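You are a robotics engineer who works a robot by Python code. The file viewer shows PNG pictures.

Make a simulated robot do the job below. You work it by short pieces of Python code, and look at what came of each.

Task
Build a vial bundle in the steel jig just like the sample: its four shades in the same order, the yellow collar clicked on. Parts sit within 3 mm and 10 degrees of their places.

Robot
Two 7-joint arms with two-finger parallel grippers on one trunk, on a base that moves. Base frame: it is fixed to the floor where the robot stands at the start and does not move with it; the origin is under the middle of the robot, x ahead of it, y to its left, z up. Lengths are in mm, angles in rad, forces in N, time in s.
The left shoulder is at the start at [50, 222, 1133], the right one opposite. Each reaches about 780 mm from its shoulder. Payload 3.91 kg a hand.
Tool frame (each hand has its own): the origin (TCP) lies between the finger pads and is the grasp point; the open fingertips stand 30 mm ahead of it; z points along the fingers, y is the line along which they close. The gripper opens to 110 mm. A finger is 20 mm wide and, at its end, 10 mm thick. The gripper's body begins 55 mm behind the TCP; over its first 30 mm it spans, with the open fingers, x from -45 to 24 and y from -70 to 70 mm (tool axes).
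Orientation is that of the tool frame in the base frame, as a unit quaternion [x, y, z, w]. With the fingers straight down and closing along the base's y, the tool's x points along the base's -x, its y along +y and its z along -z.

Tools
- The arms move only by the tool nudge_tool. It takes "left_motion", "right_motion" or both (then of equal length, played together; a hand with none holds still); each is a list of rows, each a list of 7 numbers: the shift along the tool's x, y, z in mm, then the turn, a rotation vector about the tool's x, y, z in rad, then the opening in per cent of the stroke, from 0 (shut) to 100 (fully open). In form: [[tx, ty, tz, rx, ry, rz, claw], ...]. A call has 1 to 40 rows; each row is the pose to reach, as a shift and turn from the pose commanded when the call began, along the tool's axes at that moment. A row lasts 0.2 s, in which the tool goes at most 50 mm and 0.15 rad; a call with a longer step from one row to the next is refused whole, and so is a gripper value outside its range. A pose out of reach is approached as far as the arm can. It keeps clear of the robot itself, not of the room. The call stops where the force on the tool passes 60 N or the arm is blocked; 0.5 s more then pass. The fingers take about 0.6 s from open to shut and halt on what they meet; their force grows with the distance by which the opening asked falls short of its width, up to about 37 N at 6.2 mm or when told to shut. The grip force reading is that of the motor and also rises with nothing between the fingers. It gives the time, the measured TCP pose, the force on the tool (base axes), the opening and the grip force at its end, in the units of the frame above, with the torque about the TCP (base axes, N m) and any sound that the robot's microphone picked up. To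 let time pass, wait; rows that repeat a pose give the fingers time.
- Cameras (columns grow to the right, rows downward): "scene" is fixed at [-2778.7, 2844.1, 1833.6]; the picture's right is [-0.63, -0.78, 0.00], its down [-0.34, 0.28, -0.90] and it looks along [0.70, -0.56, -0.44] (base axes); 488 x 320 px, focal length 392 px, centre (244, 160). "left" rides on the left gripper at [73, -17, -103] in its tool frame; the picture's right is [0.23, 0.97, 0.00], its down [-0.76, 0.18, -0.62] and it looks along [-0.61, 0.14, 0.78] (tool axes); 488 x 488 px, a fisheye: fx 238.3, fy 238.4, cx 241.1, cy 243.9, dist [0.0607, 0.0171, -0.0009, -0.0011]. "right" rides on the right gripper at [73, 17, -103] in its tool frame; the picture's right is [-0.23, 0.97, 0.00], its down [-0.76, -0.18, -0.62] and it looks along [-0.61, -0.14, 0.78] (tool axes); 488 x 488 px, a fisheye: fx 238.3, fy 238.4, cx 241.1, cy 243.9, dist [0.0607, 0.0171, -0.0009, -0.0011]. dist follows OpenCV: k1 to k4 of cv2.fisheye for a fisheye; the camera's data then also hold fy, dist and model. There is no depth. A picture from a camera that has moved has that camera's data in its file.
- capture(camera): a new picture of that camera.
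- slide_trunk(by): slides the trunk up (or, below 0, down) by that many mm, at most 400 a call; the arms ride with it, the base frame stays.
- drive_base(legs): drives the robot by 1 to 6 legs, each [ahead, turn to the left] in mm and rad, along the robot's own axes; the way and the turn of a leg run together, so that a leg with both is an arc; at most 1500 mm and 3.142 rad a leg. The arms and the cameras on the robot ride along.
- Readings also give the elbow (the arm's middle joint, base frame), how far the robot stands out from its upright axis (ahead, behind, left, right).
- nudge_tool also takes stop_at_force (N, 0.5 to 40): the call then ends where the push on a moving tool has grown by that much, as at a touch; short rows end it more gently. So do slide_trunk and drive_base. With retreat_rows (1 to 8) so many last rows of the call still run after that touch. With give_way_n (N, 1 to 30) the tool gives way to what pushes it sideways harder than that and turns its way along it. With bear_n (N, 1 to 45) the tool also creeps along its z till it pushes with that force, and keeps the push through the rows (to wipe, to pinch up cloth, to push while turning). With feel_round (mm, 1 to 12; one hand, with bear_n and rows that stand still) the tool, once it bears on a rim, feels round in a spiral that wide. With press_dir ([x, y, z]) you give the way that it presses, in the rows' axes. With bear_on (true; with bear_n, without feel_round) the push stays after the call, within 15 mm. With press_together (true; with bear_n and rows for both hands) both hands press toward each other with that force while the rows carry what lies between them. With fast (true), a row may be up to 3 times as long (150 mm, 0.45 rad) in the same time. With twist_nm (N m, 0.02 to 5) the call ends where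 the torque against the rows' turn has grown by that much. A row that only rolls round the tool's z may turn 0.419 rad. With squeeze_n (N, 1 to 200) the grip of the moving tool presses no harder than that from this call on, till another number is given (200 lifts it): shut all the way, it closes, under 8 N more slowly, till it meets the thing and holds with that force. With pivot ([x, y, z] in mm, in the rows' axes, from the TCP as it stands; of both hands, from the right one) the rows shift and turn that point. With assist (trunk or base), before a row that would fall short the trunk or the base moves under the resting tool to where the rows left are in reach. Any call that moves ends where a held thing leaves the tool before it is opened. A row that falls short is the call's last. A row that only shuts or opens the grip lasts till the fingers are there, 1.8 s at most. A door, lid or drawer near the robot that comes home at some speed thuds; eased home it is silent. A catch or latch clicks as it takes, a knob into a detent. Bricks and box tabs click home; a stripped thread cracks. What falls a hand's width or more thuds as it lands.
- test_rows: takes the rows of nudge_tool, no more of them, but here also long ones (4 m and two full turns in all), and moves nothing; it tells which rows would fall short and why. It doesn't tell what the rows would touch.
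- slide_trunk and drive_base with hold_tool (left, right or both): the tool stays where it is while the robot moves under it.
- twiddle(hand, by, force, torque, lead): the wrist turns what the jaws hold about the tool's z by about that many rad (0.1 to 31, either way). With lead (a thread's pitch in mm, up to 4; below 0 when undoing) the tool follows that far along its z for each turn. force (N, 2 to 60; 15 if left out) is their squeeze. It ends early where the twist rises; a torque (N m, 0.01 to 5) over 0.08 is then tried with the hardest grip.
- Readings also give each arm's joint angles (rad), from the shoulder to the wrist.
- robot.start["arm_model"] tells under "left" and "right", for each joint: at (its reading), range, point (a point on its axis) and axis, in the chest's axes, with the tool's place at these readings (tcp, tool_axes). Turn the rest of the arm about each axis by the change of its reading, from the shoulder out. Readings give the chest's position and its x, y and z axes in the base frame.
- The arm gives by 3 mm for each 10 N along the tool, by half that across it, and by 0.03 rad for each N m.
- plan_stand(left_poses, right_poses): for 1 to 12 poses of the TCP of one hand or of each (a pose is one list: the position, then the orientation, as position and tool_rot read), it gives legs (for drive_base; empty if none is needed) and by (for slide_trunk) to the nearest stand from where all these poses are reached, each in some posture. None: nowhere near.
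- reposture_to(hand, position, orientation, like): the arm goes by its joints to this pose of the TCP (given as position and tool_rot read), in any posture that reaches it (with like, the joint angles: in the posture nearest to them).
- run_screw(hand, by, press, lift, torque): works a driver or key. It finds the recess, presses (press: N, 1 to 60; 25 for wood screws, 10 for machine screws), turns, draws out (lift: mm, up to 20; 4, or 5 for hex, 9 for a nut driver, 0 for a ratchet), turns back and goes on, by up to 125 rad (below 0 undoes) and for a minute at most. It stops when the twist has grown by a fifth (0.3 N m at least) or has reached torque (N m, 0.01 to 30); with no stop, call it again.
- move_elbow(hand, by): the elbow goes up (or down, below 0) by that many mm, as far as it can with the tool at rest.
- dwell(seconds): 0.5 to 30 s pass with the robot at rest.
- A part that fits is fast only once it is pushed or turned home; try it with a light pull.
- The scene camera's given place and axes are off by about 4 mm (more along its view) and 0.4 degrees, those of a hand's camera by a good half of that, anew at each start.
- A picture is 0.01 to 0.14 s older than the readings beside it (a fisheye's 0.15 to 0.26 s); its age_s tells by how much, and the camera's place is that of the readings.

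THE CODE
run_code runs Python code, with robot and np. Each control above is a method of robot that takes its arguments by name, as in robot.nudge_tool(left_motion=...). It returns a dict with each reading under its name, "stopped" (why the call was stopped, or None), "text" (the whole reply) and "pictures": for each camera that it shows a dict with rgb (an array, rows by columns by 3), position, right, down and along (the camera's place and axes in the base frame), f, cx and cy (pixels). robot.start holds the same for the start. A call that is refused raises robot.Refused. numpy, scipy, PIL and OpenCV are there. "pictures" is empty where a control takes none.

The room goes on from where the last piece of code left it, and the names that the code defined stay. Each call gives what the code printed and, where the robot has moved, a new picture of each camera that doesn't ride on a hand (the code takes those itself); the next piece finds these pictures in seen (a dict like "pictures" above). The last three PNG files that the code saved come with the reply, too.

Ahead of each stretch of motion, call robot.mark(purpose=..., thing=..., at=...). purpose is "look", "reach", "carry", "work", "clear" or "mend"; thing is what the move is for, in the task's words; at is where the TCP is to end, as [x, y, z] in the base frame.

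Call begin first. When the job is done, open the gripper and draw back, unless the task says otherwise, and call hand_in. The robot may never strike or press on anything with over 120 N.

Request:
begin()

```text
The code runs in /workdir/runs/start0.
clock: 0.0
left_position: [436.4, 77.7, 1091.0]
left_tool_rot: [-0.001, 1.0, 0.001, 0.0]
left_force: [0.2, -0.6, 0.4]
left_torque: [0.01, -0.02, 0.0]
left_grip_width: 110.3
left_finger_force: 0.1
left_joint angles: [1.819, 0.438, -1.41, 1.593, -1.333, 1.826, -1.937]
left_elbow: [318.1, 330.2, 1203.7]
right_position: [360.3, -293.0, 1049.7]
right_tool_rot: [0.0, 1.0, 0.0, 0.0]
right_force: [0.5, 0.7, -1.1]
right_torque: [-0.05, -0.04, -0.03]
right_grip_width: 109.8
right_finger_force: 0.0
right_joint angles: [-0.394, 2.161, 0.522, 2.059, -1.065, 1.372, -2.436]
right_elbow: [134.4, -463.6, 1287.2]
trunk travel left (down, up): [-375.0, 107.0]
robot x, y, heading: [3.2, -4.3, 0.004]
stands out: [481.0, 293.0, 394.0, 539.0]
chest position: [0.1, -0.2, 1132.5]
chest axes: [[1.0, 0.0, 0.0], [0.0, 1.0, 0.0], [0.0, 0.0, 1.0]]
at 0 s; pictures: scene
```

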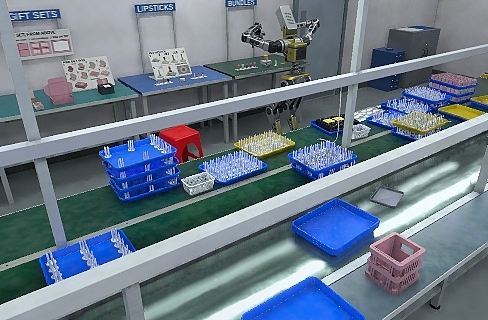

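```python
from PIL import Image
import cv2
print(robot.start.keys())
def save(p,name,scale=2):
    im=Image.fromarray(p['rgb']); im=im.resize((im.width*scale,im.height*scale),Image.LANCZOS); im.save(name)
pics={}
for c in ['left','right','scene']:
    r=robot.capture(camera=c)
    p=r['pictures'][c]; pics[c]=p
    print({k:v for k,v in p.items() if k!='rgb'})
    save(p,c+'.png')
print(robot.start['arm_model'])
print(r['text'])
```

```text
dict_keys(['stopped', 'text', 'clock', 'left_position', 'left_tool_rot', 'left_force', 'left_torque', 'left_grip_width', 'left_finger_force', 'left_joint angles', 'left_elbow', 'right_position', 'right_tool_rot', 'right_force', 'right_torque', 'right_grip_width', 'right_finger_force', 'right_joint angles', 'right_elbow', 'trunk travel left (down, up)', 'robot x, y, heading', 'stands out', 'chest position', 'chest axes', 'pictures', 'arm_model'])
{'position': array([ 364.1,   60.9, 1194.7]), 'right': array([-0.2262,  0.9741, -0.0011]), 'down': array([0.7617, 0.1776, 0.6232]), 'along': array([ 0.6072,  0.1401, -0.7821]), 'f': 238.3, 'cx': 241.1, 'cy': 243.9, 'fy': 238.4, 'dist': array([ 0.0607,  0.0171, -0.0009, -0.0011]), 'model': 'fisheye', 'age_s': 0.219}
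{'position': array([ 288.4, -275.8, 1152.5]), 'right': array([2.270e-01, 9.739e-01, 1.000e-04]), 'down': array([ 0.761 , -0.1775,  0.6241]), 'along': array([ 0.6078, -0.1415, -0.7813]), 'f': 238.3, 'cx': 241.1, 'cy': 243.9, 'fy': 238.4, 'dist': array([ 0.0607,  0.0171, -0.0009, -0.0011]), 'model': 'fisheye', 'age_s': 0.185}
{'position': array([-2778.7,  2844.1,  1833.6]), 'right': array([-0.6285, -0.7778,  0.    ]), 'down': array([-0.3443,  0.2782, -0.8967]), 'along': array([ 0.6974, -0.5636, -0.4427]), 'f': 392.2, 'cx': 244.0, 'cy': 160.0, 'age_s': 0.105}
{'left': {'at': [1.81776, 0.43843, -1.41092, 1.59401, -1.33378, 1.82492, -1.93732], 'range': [[-1.15192, 2.96706], [-0.40143, 2.56563], [-2.56563, 2.56563], [0.03491, 2.51327], [-2.86234, 2.86234], [-2.00713, 2.00713], [-3.00197, 3.00197]], 'point': [[50.0, 157.8, 0.0], [50.0, 222.2, 0.0], [128.4, 260.1, 19.8], [318.6, 330.7, 71.0], [368.3, 255.5, 98.7], [436.3, 78.6, 148.0], [436.3, 78.6, 93.0]], 'axis': [[0.0, -1.0, 0.0], [-0.2445, 0.0, 0.9697], [-0.8779, -0.4245, -0.2214], [0.3069, -0.1441, -0.9408], [-0.347, 0.9035, -0.2515], [0.9335, 0.3585, -0.0001], [0.0, 0.0001, 1.0]], 'slides': [False, False, False, False, False, False, False], 'tcp': [436.3, 78.5, -42.0], 'tool_axes': [[-1.0, -0.0001, 0.0], [-0.0001, 1.0, -0.0001], [0.0, -0.0001, -1.0]]}, 'right': {'at': [-0.39532, 2.16002, 0.5215, 2.05879, -1.0643, 1.37165, -2.43718], 'range': [[-1.15192, 2.96706], [-0.40143, 2.56563], [-2.56563, 2.56563], [0.03491, 2.51327], [-2.86234, 2.86234], [-2.00713, 2.00713], [-3.00197, 3.00197]], 'point': [[50.0, -157.8, 0.0], [50.0, -222.2, 0.0], [69.1, -296.5, 45.8], [132.9, -464.1, 153.6], [214.5, -417.7, 144.9], [360.9, -293.5, 106.2], [360.9, -293.5, 51.2]], 'axis': [[0.0, -1.0, 0.0], [-0.9229, 0.0, 0.385], [0.214, -0.8314, 0.5129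], [-0.1823, 0.4818, 0.8571], [0.7473, 0.6344, -0.1977], [-0.6472, 0.7623, -0.0002], [0.0002, -0.0001, -1.0]], 'slides': [False, False, False, False, False, False, False], 'tcp': [360.9, -293.5, -83.8], 'tool_axes': [[-1.0, 0.0004, -0.0002], [0.0004, 1.0, -0.0001], [0.0002, -0.0001, -1.0]]}}
taken
at 0 s; pictures: left.png, right.png, scene.png
```

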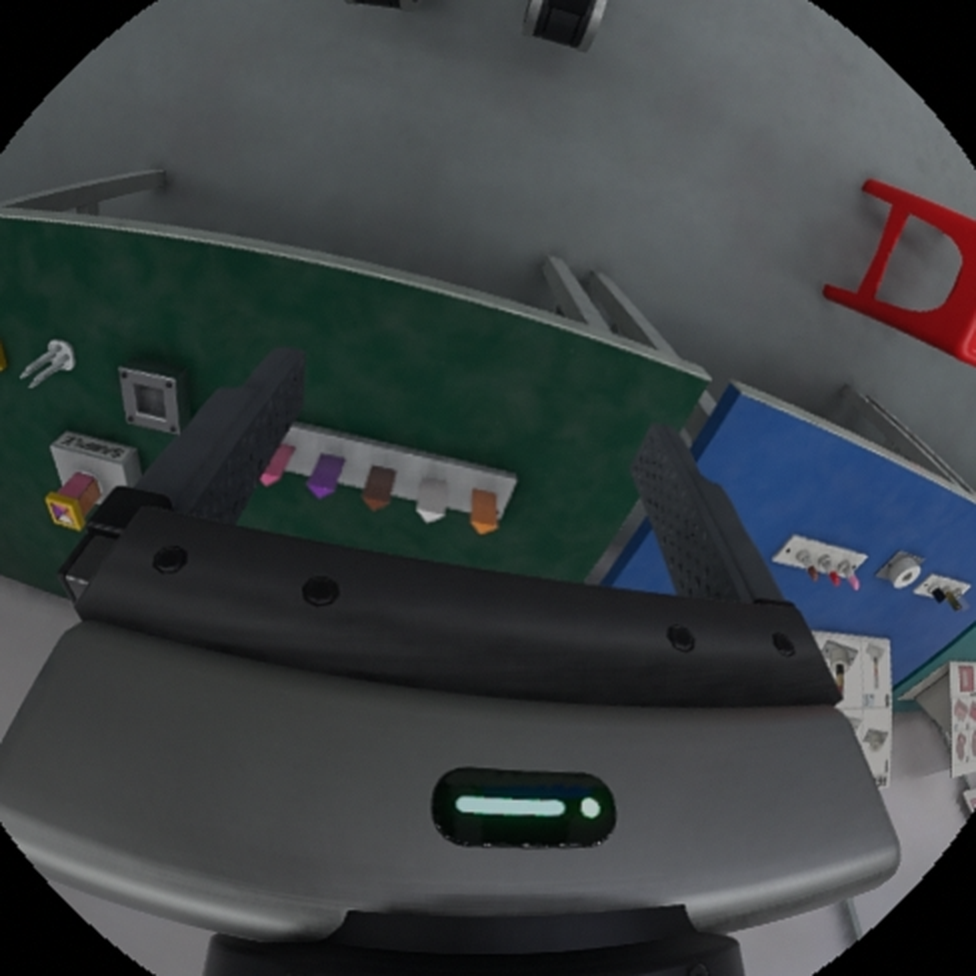

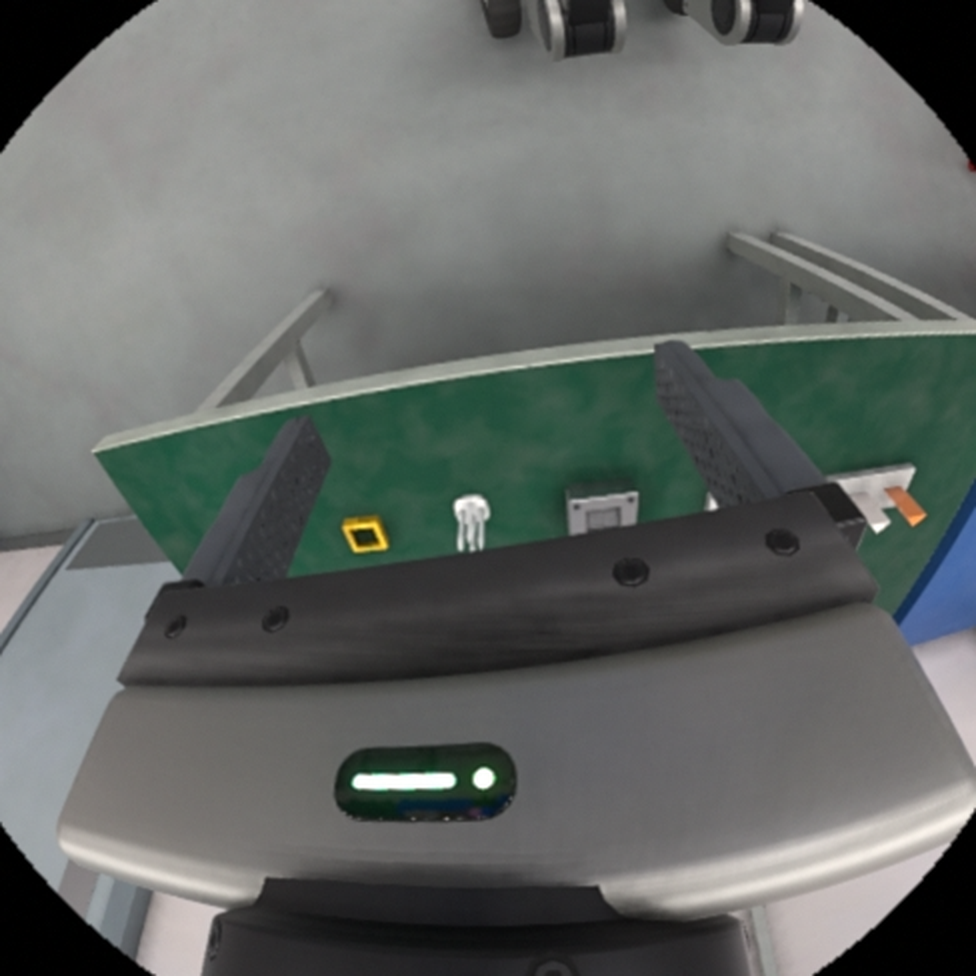

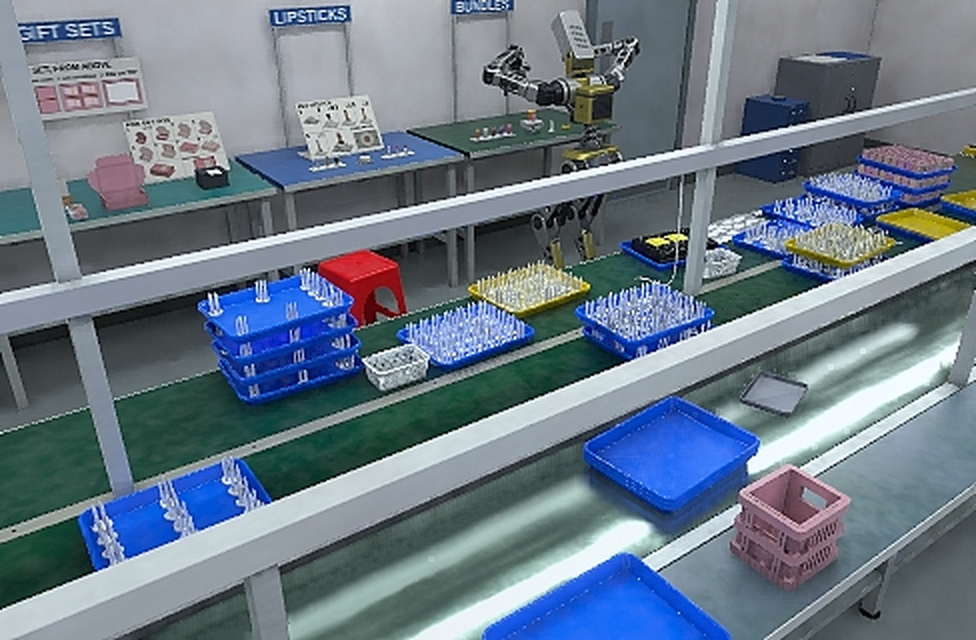

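```python
from scipy.spatial.transform import Rotation as Rot
from scipy.optimize import least_squares
np.set_printoptions(precision=3,suppress=True,linewidth=160)
def camR(p):
    M=np.array([p['right'],p['down'],p['along']]).T
    U,_,V=np.linalg.svd(M); return U@V
def proj(p,X):
    X=np.asarray(X,float); sh=X.shape[:-1]
    c=(X.reshape(-1,3)-p['position'])@camR(p)
    if p.get('model')=='fisheye':
        r=np.hypot(c[:,0],c[:,1]); th=np.arctan2(r,c[:,2]); k=p['dist']
        td=th*(1+k[0]*th**2+k[1]*th**4+k[2]*th**6+k[3]*th**8)
        s=td/np.maximum(r,1e-9)
        uv=np.stack([p['f']*c[:,0]*s+p['cx'],p['fy']*c[:,1]*s+p['cy']],-1)
    else:
        uv=np.stack([p['f']*c[:,0]/c[:,2]+p['cx'],p['f']*c[:,1]/c[:,2]+p['cy']],-1)
    return uv.reshape(sh+(2,))
def ray(p,u,v):
    if p.get('model')=='fisheye':
        x=(u-p['cx'])/p['f']; y=(v-p['cy'])/p['fy']; td=np.hypot(x,y); th=td; k=p['dist']
        for i in range(30): th=td/(1+k[0]*th**2+k[1]*th**4+k[2]*th**6+k[3]*th**8)
        d=np.array([x/td*np.sin(th),y/td*np.sin(th),np.cos(th)])
    else:
        d=np.array([(u-p['cx'])/p['f'],(v-p['cy'])/p['f'],1]); d/=np.linalg.norm(d)
    return camR(p)@d
def onz(p,u,v,z):
    d=ray(p,u,v); return p['position']+d*(z-p['position'][2])/d[2]
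def tri(obs):
    A=np.zeros((3,3)); b=np.zeros(3)
    for p,u,v in obs:
        d=ray(p,u,v); M=np.eye(3)-np.outer(d,d); A+=M; b+=M@p['position']
    X=np.linalg.solve(A,b)
    return X,[np.round(proj(p,X)-[u,v],1) for p,u,v in obs]
from PIL import ImageDraw
def crop(p,x0,y0,x1,y1,s,name=None,step=10,pts=None,gain=1.0):
    a=np.clip(p['rgb'].astype(float)*gain,0,255).astype(np.uint8)
    im=Image.fromarray(a[y0:y1,x0:x1]).resize(((x1-x0)*s,(y1-y0)*s),Image.BICUBIC)
    d=ImageDraw.Draw(im)
    for x in range((x0//step+1)*step,x1,step):
        X=(x-x0+.5)*s; d.line([X,0,X,8],fill=(255,255,0)); d.text((X+2,8),str(x),fill=(255,255,0))
    for y in range((y0//step+1)*step,y1,step):
        Y=(y-y0+.5)*s; d.line([0,Y,8,Y],fill=(255,255,0)); d.text((10,Y-5),str(y),fill=(255,255,0))
    if pts is not None:
        for u,v in pts:
            X=(u-x0+.5)*s;Y=(v-y0+.5)*s; d.ellipse([X-2,Y-2,X+2,Y+2],fill=(0,255,255))
    if name: im.save(name)
    return im
crop(pics['left'],0,150,140,290,8,'a.png',gain=1.4)
crop(pics['left'],120,190,280,290,7,'b.png',gain=1.4)
crop(pics['right'],160,220,340,300,7,'c.png')
```

```text
at 0 s; pictures: a.png, b.png, c.png
```

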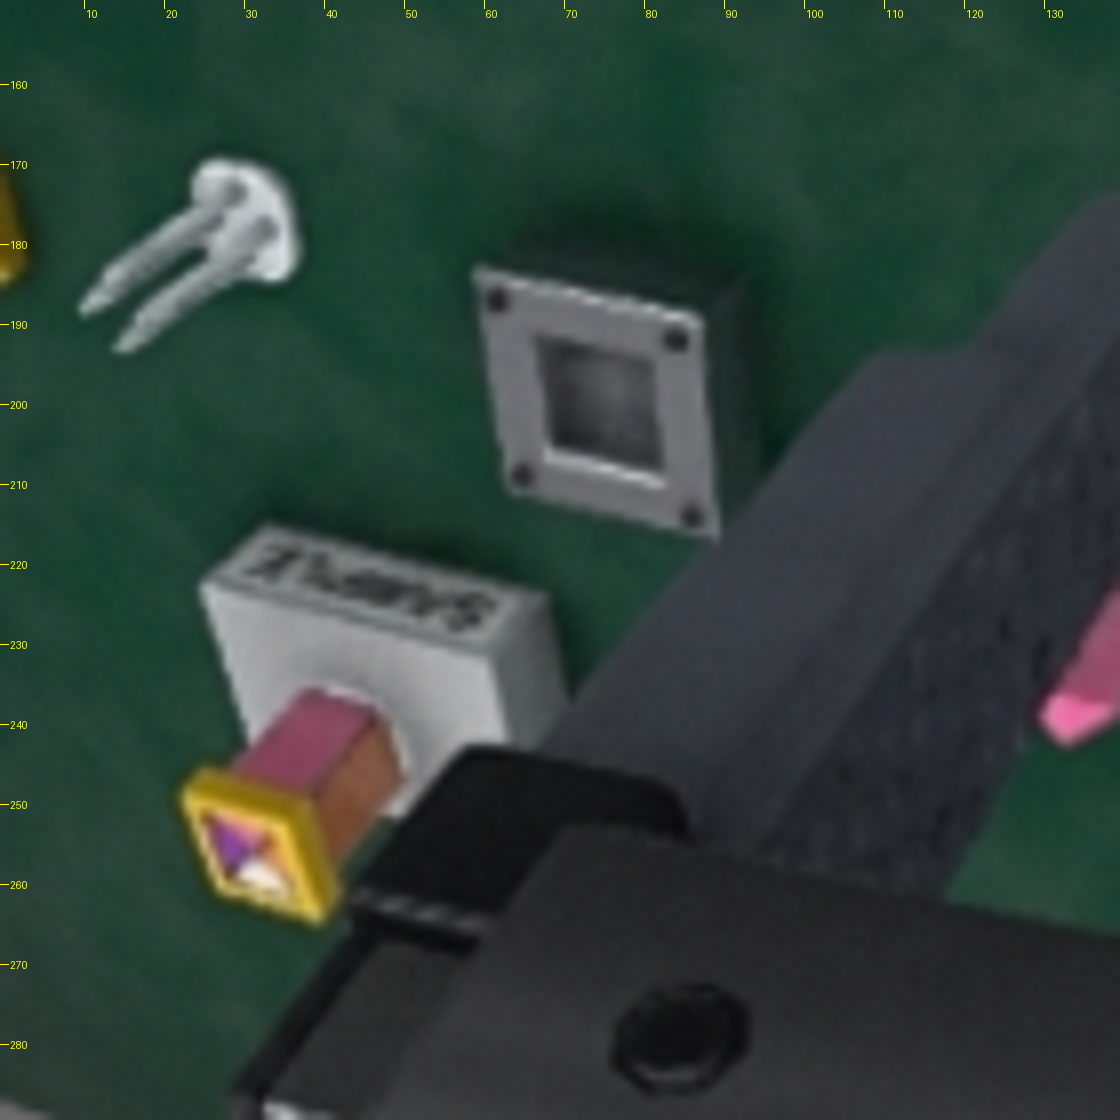

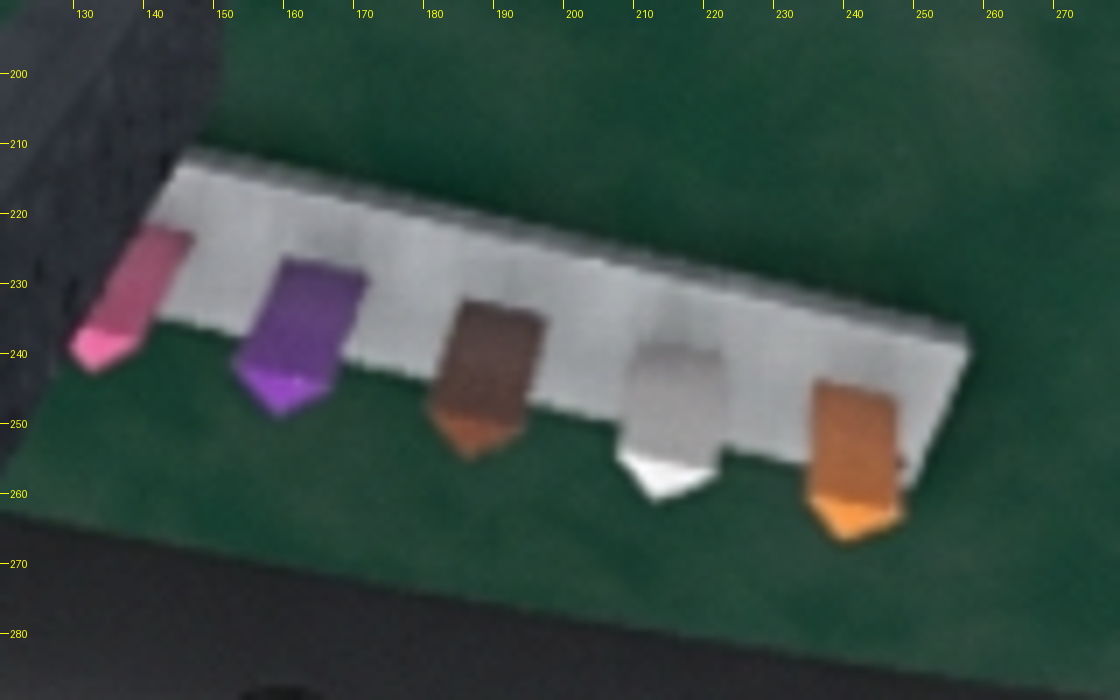

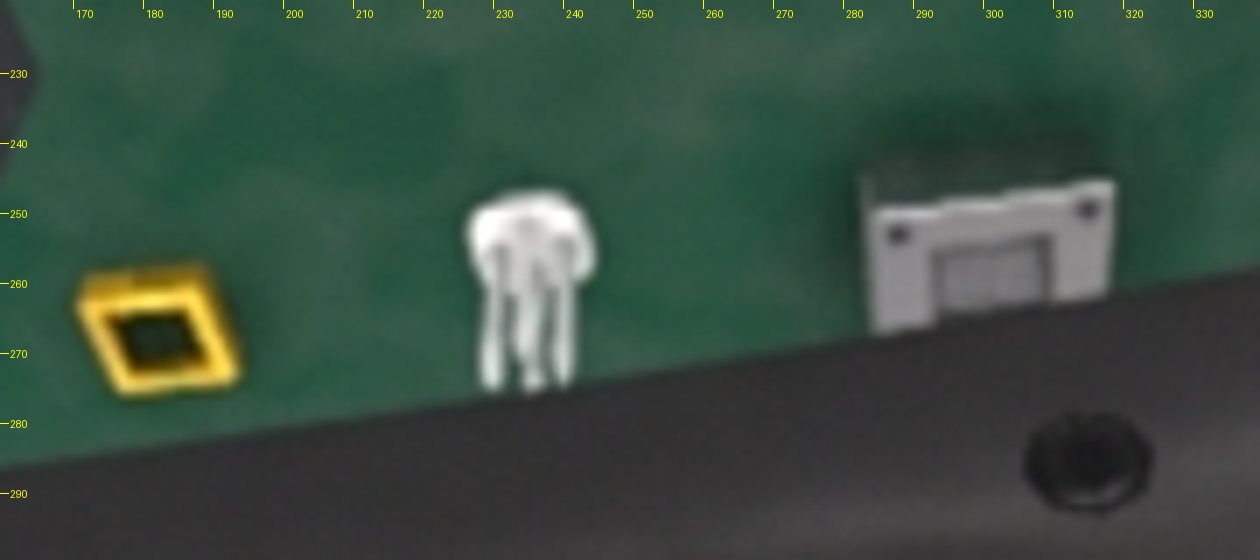

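```python
L,Rr=pics['left'],pics['right']
print('jig screw',tri([(L,61.6,187),(Rr,287.8,253)]))
print('jig screw',tri([(L,84,191.8),(Rr,315,249.3)]))
print('jig corner',tri([(L,58.8,183),(Rr,284,249.5)]))
print('jig corner',tri([(L,87.2,189),(Rr,318.5,245.6)]))
print('white base',tri([(L,30,177),(Rr,235.5,254)]))
crop(pics['right'],400,215,480,280,12,'c.png')
crop(pics['scene'],225,40,305,85,14,'b.png')
crop(pics['left'],10,225,65,275,20,'a.png',gain=1.4)
```

```text
jig screw (array([ 600.329, -255.978,  809.088]), [array([ 0.4, -0.9]), array([-0.1,  1. ])])
jig screw (array([ 603.62 , -202.261,  808.826]), [array([ 0.4, -0.9]), array([-0.1,  1. ])])
jig corner (array([ 592.234, -262.315,  807.336]), [array([ 0.6, -1.2]), array([-0.1,  1.4])])
jig corner (array([ 596.989, -194.748,  807.43 ]), [array([ 0.4, -0.8]), array([-0.1,  0.9])])
white base (array([ 599.591, -360.204,  786.727]), [array([ 0.6, -1.2]), array([-0.1,  1.4])])
at 0 s; pictures: c.png, b.png, a.png
```

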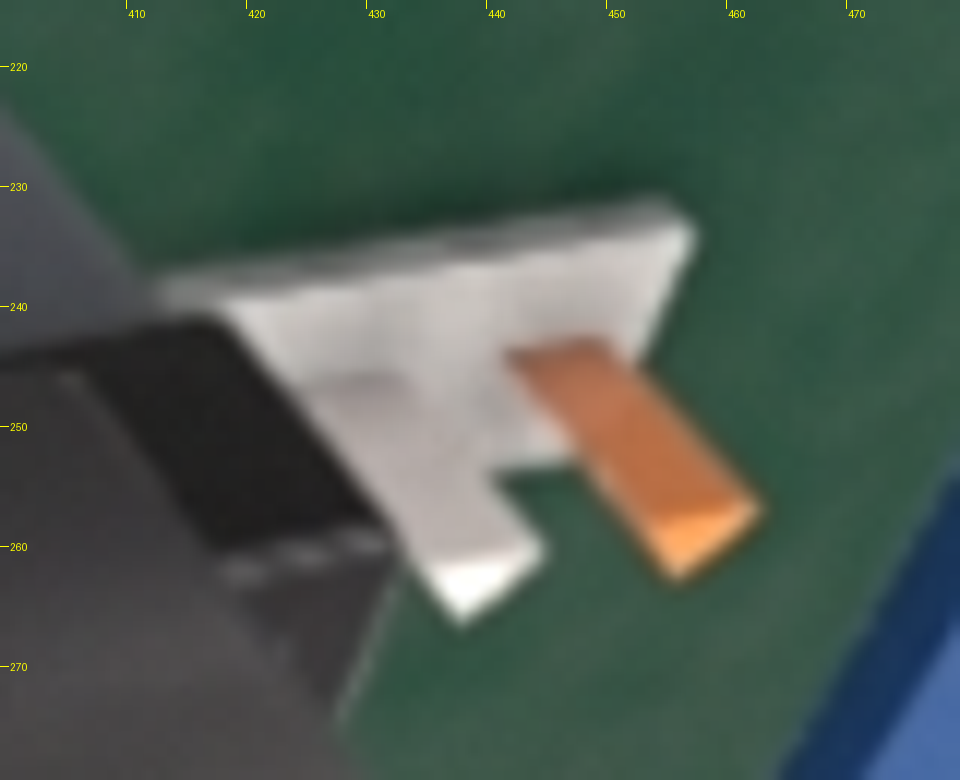

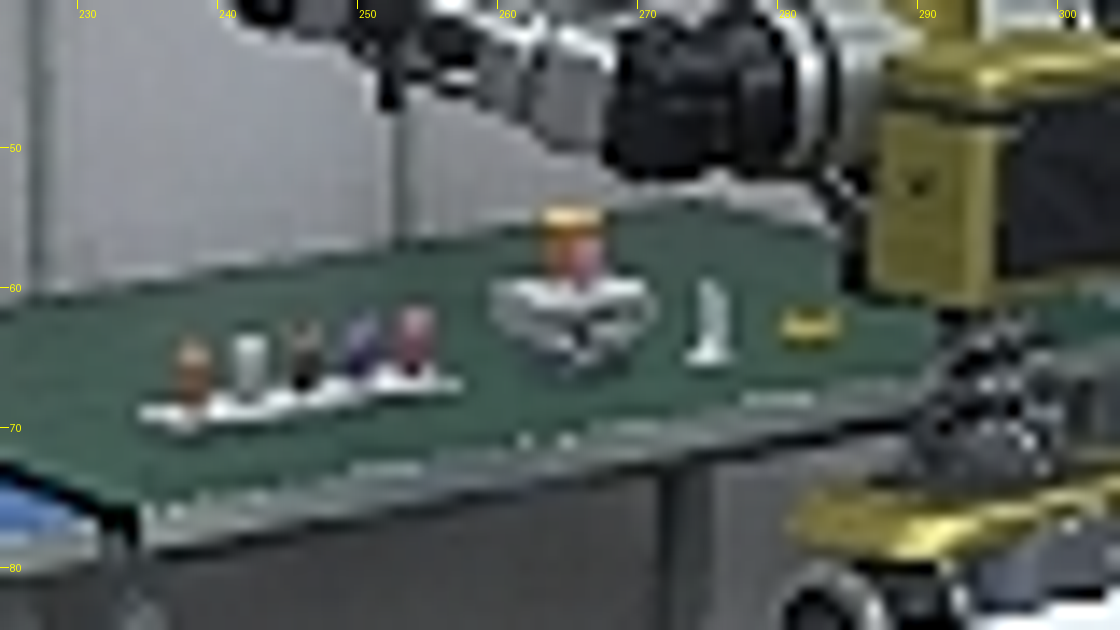

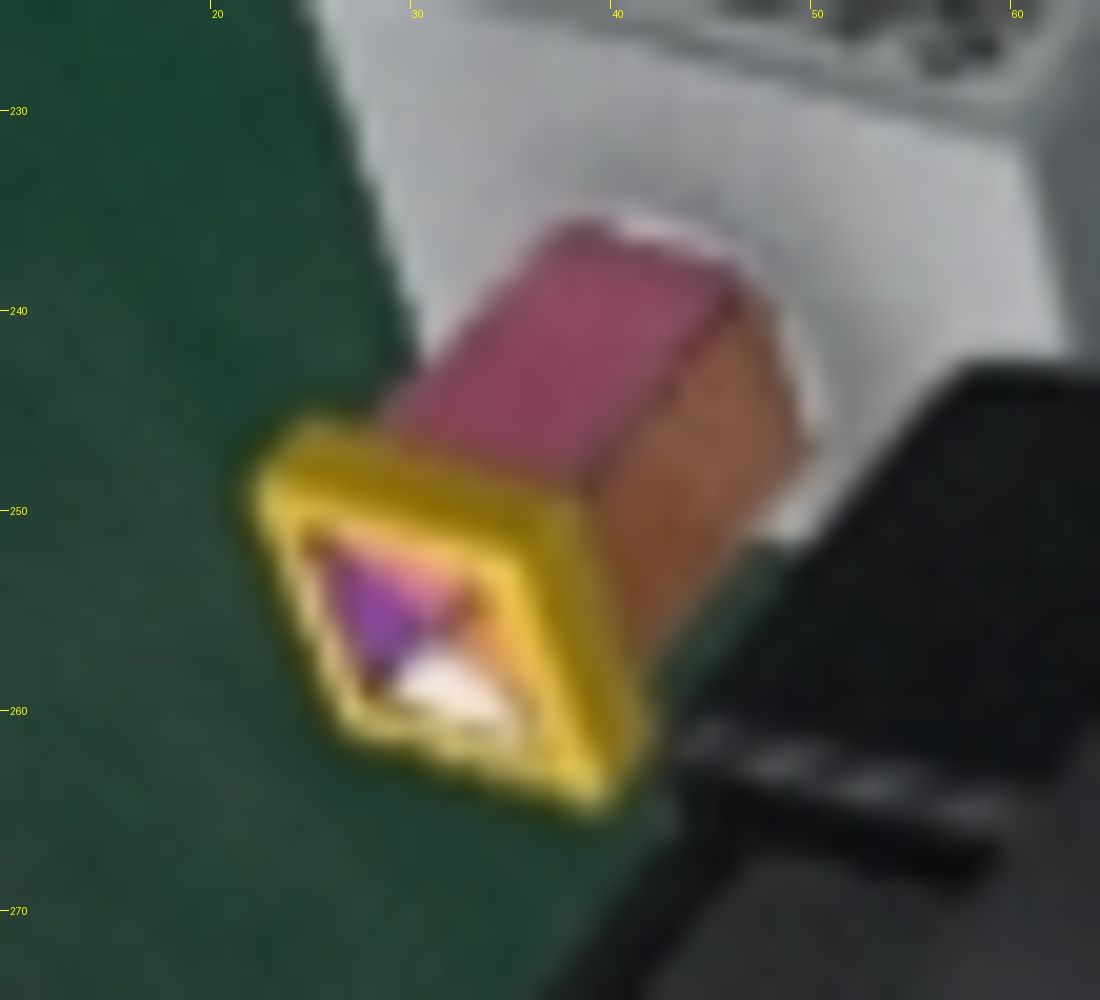

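```python
print('orange top L-corner',tri([(L,248.8,263),(Rr,463,257)]))
print('orange top R-corner',tri([(L,234.7,260.5),(Rr,451.7,258.5)]))
print('orange apex',tri([(L,240.3,267),(Rr,456,263)]))
print('white apex',tri([(L,213.3,261.5),(Rr,438,266.7)]))
print('white Lc',tri([(L,222.5,256.7),(Rr,445,260.3)]))
print('rack corner',tri([(L,258.2,239),(Rr,457.7,233.5)]))
print('orange foot',tri([(L,235.6,244),(Rr,441.2,244)]),tri([(L,247.7,246),(Rr,450,242.5)]))
print('prong',tri([(L,9.7,188.5),(Rr,229.8,275)]))
for nm,pp in dict(pink=[(129.3,239.5),(132.8,243)],purple=[(152.7,241.8),(166.8,245.2),(159.3,249.3)],brown=[(180.3,248),(194.7,251),(186.7,255.5)],white=[(207.5,254),(222.5,256.7),(213.3,261.5)],orange=[(234.7,260.5),(248.8,263),(240.3,267)]).items():
    print(nm,[onz(L,u,v,832).round(1) for u,v in pp])
print('collar',[onz(Rr,u,v,790).round(1) for u,v in [(170.5,262.3),(187.8,260.3),(194,274),(176.5,276)]])
print('jig',[onz(L,u,v,808).round(1) for u,v in [(58.8,183),(87.2,189),(89.5,216.5),(63,210.8)]])
print('pocket',[onz(L,u,v,808).round(1) for u,v in [(66,191.3),(81.3,194.6),(82.7,210.3),(67.6,207)]])
print('table edge',[onz(Rr,u/2,v/2,780).round(1) for u,v in [(95,452),(400,378),(650,342),(950,325)]])
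print('sample collar',[onz(L,u,v,870).round(1) for u,v in [(22,249),(35.5,252),(39.5,265),(27,261)]])
print('sample plinth',[onz(L,u,v,780).round(1) for u,v in [(33,215),(67.5,224)]],[onz(L,u,v,810).round(1) for u,v in [(24.5,222.5),(60.5,231.7)]])
```

```text
orange top L-corner (array([676.184, 148.85 , 848.485]), [array([ 0.1, -0.2]), array([-0. ,  0.2])])
orange top R-corner (array([681.006, 121.437, 841.625]), [array([ 0.3, -0.6]), array([-0. ,  0.6])])
orange apex (array([692.032, 135.068, 847.47 ]), [array([ 0. , -0.1]), array([-0. ,  0.1])])
white apex (array([688.1  ,  79.439, 848.318]), [array([ 0.1, -0.3]), array([-0. ,  0.3])])
white Lc (array([673.556,  95.112, 846.523]), [array([ 0. , -0.1]), array([-0. ,  0.1])])
rack corner (array([652.482, 164.678, 795.305]), [array([ 0.1, -0.2]), array([-0. ,  0.2])])
orange foot (array([675.701, 121.198, 795.34 ]), [array([ 0.2, -0.5]), array([-0. ,  0.5])]) (array([674.692, 147.299, 797.088]), [array([ 0.1, -0.2]), array([-0. ,  0.2])])
prong (array([ 600.782, -370.566,  842.439]), [array([ 0.6, -1.1]), array([-0.1,  1.4])])
pink [array([686.3, -98.8, 832. ]), array([694. , -91.5, 832. ])]
purple [array([680.8, -48.2, 832. ]), array([682.8, -18.7, 832. ]), array([697.6, -34.2, 832. ])]
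brown [array([683.7,   9.2, 832. ]), array([684.7,  38.9, 832. ]), array([700.8,  23.8, 832. ])]
white [array([686.6,  65.5, 832. ]), array([686.8,  96.5, 832. ]), array([704.4,  80.2, 832. ])]
orange [array([691.3, 122.9, 832. ]), array([691.6, 153. , 832. ]), array([706.9, 138.4, 832. ])]
collar [array([ 585.1, -499.5,  790. ]), array([ 587.8, -460.1,  790. ]), array([ 629.4, -461.7,  790. ]), array([ 627.2, -503.6,  790. ])]
jig [array([ 594.8, -263.8,  808. ]), array([ 598.7, -195.5,  808. ]), array([ 665. , -199.9,  808. ]), array([ 662.7, -267.8,  808. ])]
pocket [array([ 611.8, -248.9,  808. ]), array([ 613.8, -211.6,  808. ]), array([ 652. , -214.6,  808. ]), array([ 650.4, -252.8,  808. ])]
table edge [array([ 427.7, -759.4,  780. ]), array([ 444.3, -384.8,  780. ]), array([ 457. , -169.6,  780. ]), array([480., 168., 780.])]
sample collar [array([ 745.6, -369.9,  870. ]), array([ 744.3, -327.7,  870. ]), array([ 787.2, -332.4,  870. ]), array([ 784.4, -370.9,  870. ])]
sample plinth [array([ 714.3, -394.2,  780. ]), array([ 721.5, -287.3,  780. ])] [array([ 717.7, -399.5,  810. ]), array([ 723. , -288.9,  810. ])]
at 0 s; pictures: none, as the robot has not moved
```

```python
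S=pics['scene']
def Rz(a): return Rot.from_euler('z',a)
R0=Rot.from_quat([0,1,0,0])
def ori(yaw): return Rz(yaw)*R0
pts=[proj(S,[x,y,z]) for x in (0,100,200,300) for y in (0,) for z in (0,400,780)]
crop(S,240,0,330,140,8,'a.png',pts=pts)
print(np.round(pts))
print('wheels',onz(Rr,290,28,60),onz(Rr,382,22,60),onz(L,283,24,60))
TY=-0.056
def P(x,y,z,yaw): return [x,y,z]+list(ori(yaw).as_quat())
poses=[P(600,-360,850,TY-np.pi/4),P(630,-231,960,TY-np.pi/2),P(608,-481,815,TY),P(668,-90,930,TY-np.pi/2),P(682,135,930,TY-np.pi/2),P(682,135,865,TY-np.pi/2)]
print(robot.plan_stand(right_poses=poses)['text'])
print(robot.plan_stand(right_poses=poses[:4],left_poses=[P(682,135,865,TY+np.pi/2),P(630,-231,960,TY)])['text'])
```

```text
[[286. 151.]
 [288. 117.]
 [290.  81.]
 [280. 148.]
 [281. 114.]
 [283.  79.]
 [274. 145.]
 [275. 112.]
 [276.  78.]
 [268. 142.]
 [269. 109.]
 [270.  76.]]
wheels [124.356 -39.986  60.   ] [127.053 360.416  60.   ] [ 94.585 171.714  60.   ]
legs: [[0.0, 0.244], [309.2, 0.0], [0.0, -0.244]]
by: 0.0
legs: [[0.0, -0.244], [309.2, 0.0], [0.0, 0.244]]
by: 0.0
at 0 s; pictures: scene, a.png
```

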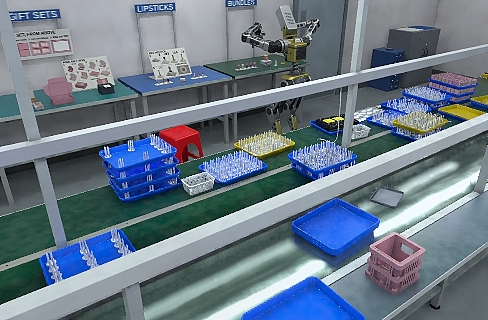

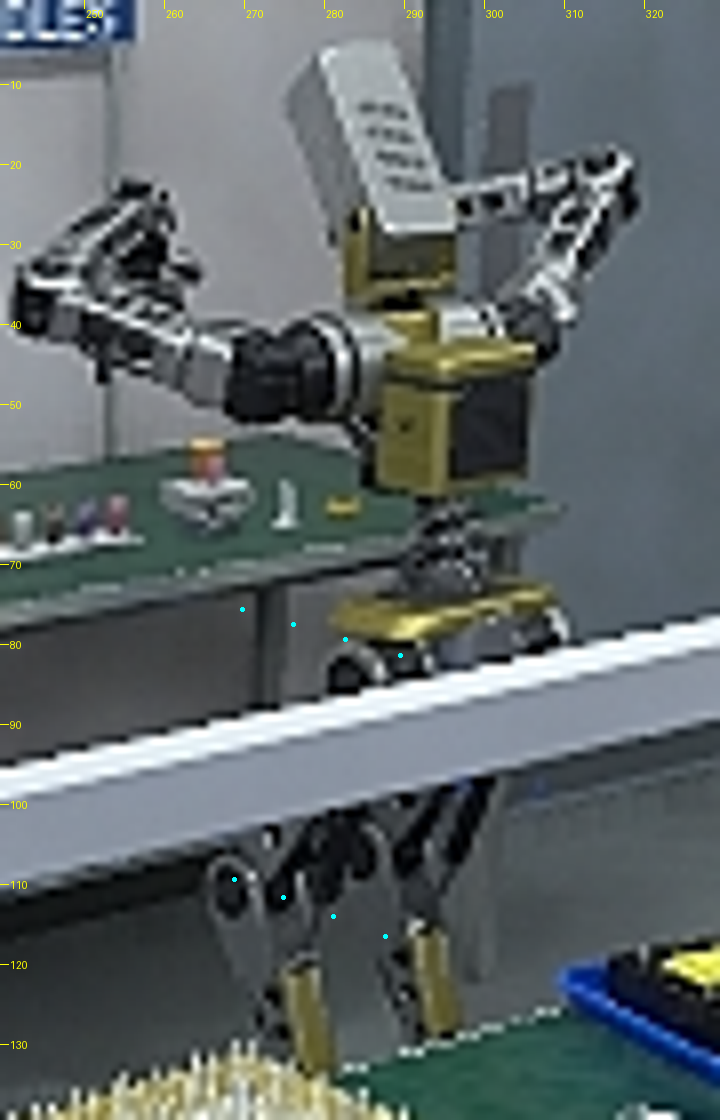

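```python
print('knee',tri([(L,283,24),(Rr,382,22)]))
robot.mark(purpose='reach',thing='vial bundle parts and steel jig',at=[504,-401,1050])
r=robot.drive_base(legs=[[230,-0.25]])
print(r['text'])
ST=dict(r)
LOG=[]
def snap(c,name=None,scale=2):
    r=robot.capture(camera=c); p=dict(r['pictures'][c]); p['cam']=c
    p['tcp']=np.array(ST[c+'_position'],float); p['q']=np.array(ST[c+'_tool_rot'],float); p['w']=ST[c+'_grip_width']
    p['id']=len(LOG); LOG.append(p)
    if name: save(p,name,scale)
    return p
l1=snap('left','a.png'); r1=snap('right','b.png')
print(robot.capture(camera='left').keys())
```

```text
knee (array([185.545, 134.058, 448.045]), [array([ 0.2, -0.4]), array([-0.1,  0.4])])
clock: 2.0
left_position: [665.3, -60.0, 1091.6]
left_tool_rot: [0.123, 0.992, 0.0, 0.0]
left_force: [0.5, 0.7, -0.4]
left_torque: [0.0, 0.0, 0.01]
left_grip_width: 110.3
left_finger_force: 0.2
left_joint angles: [1.817, 0.438, -1.412, 1.593, -1.335, 1.824, -1.937]
left_elbow: [613.2, 214.8, 1205.7]
right_position: [501.1, -400.2, 1049.4]
right_tool_rot: [0.125, 0.992, 0.0, 0.0]
right_force: [-0.3, 0.4, -0.4]
right_torque: [0.0, 0.02, 0.03]
right_grip_width: 109.8
right_finger_force: 0.1
right_joint angles: [-0.396, 2.161, 0.522, 2.058, -1.065, 1.372, -2.438]
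right_elbow: [234.1, -508.0, 1287.3]
trunk travel left (down, up): [-375.0, 107.0]
robot x, y, heading: [226.9, -29.5, -0.25]
stands out: [482.0, 293.0, 394.0, 539.0]
chest position: [222.3, -26.9, 1134.0]
chest axes: [[0.9693, -0.2461, -0.0001], [0.2461, 0.9693, 0.0], [0.0001, -0.0001, 1.0]]
dict_keys(['stopped', 'text', 'taken', 'pictures'])
at 2 s; pictures: scene, a.png, b.png
```

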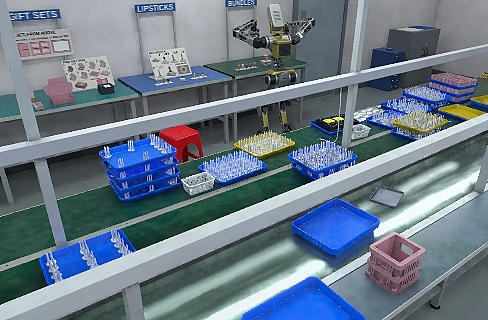

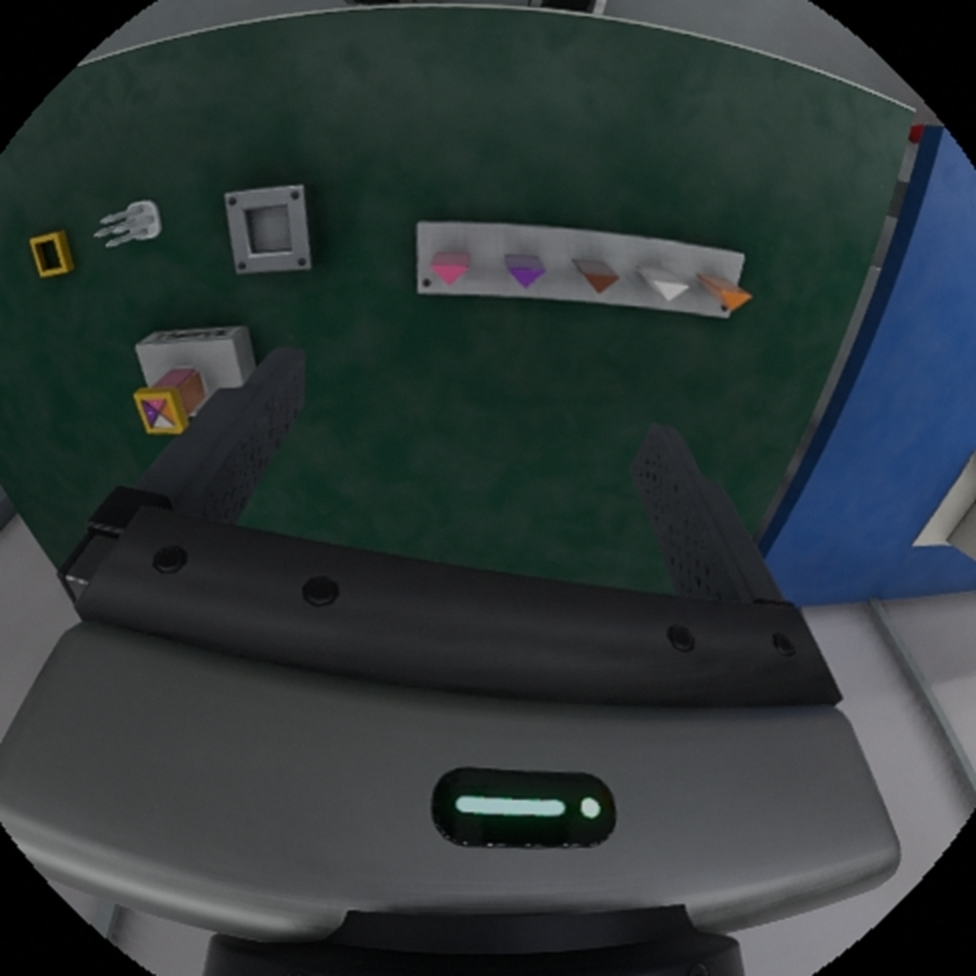

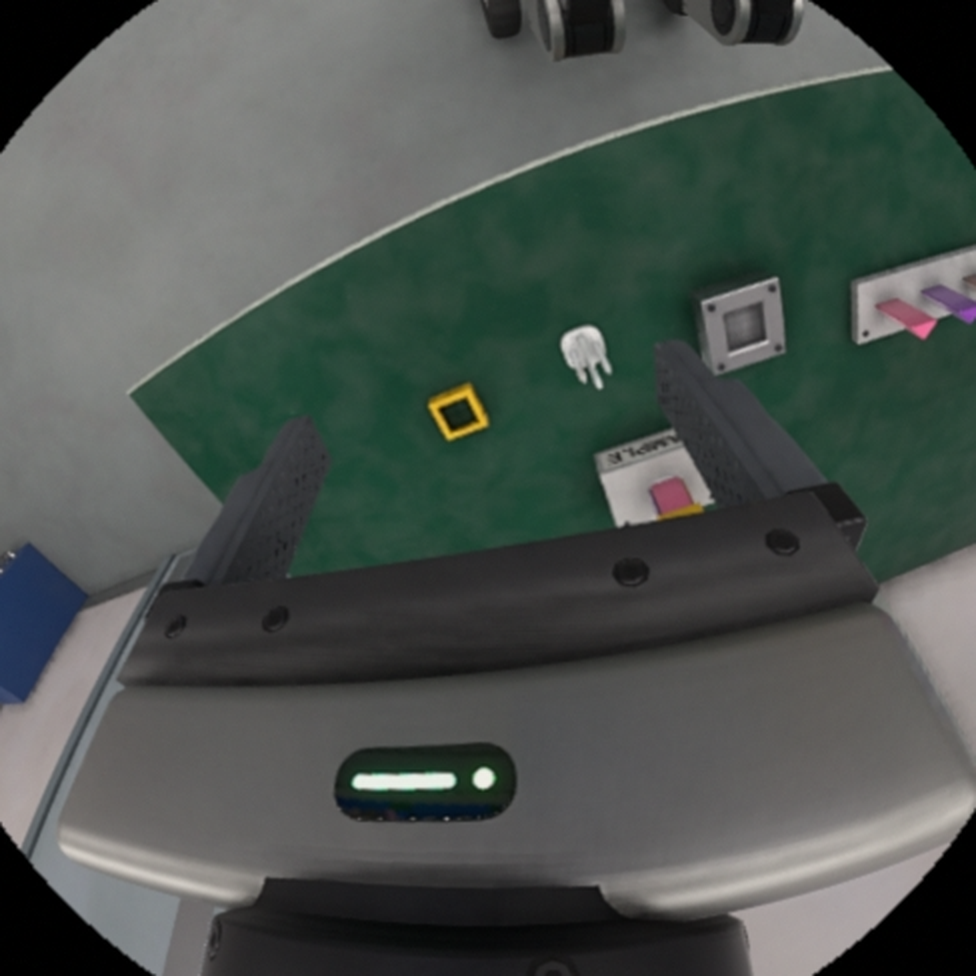

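```python
crop(r1,270,130,400,205,9,'a.png')
crop(l1,10,85,165,150,8,'b.png',gain=1.4)
crop(l1,55,155,135,225,13,'c.png',gain=1.4)
```

```text
at 2 s; pictures: a.png, b.png, c.png
```

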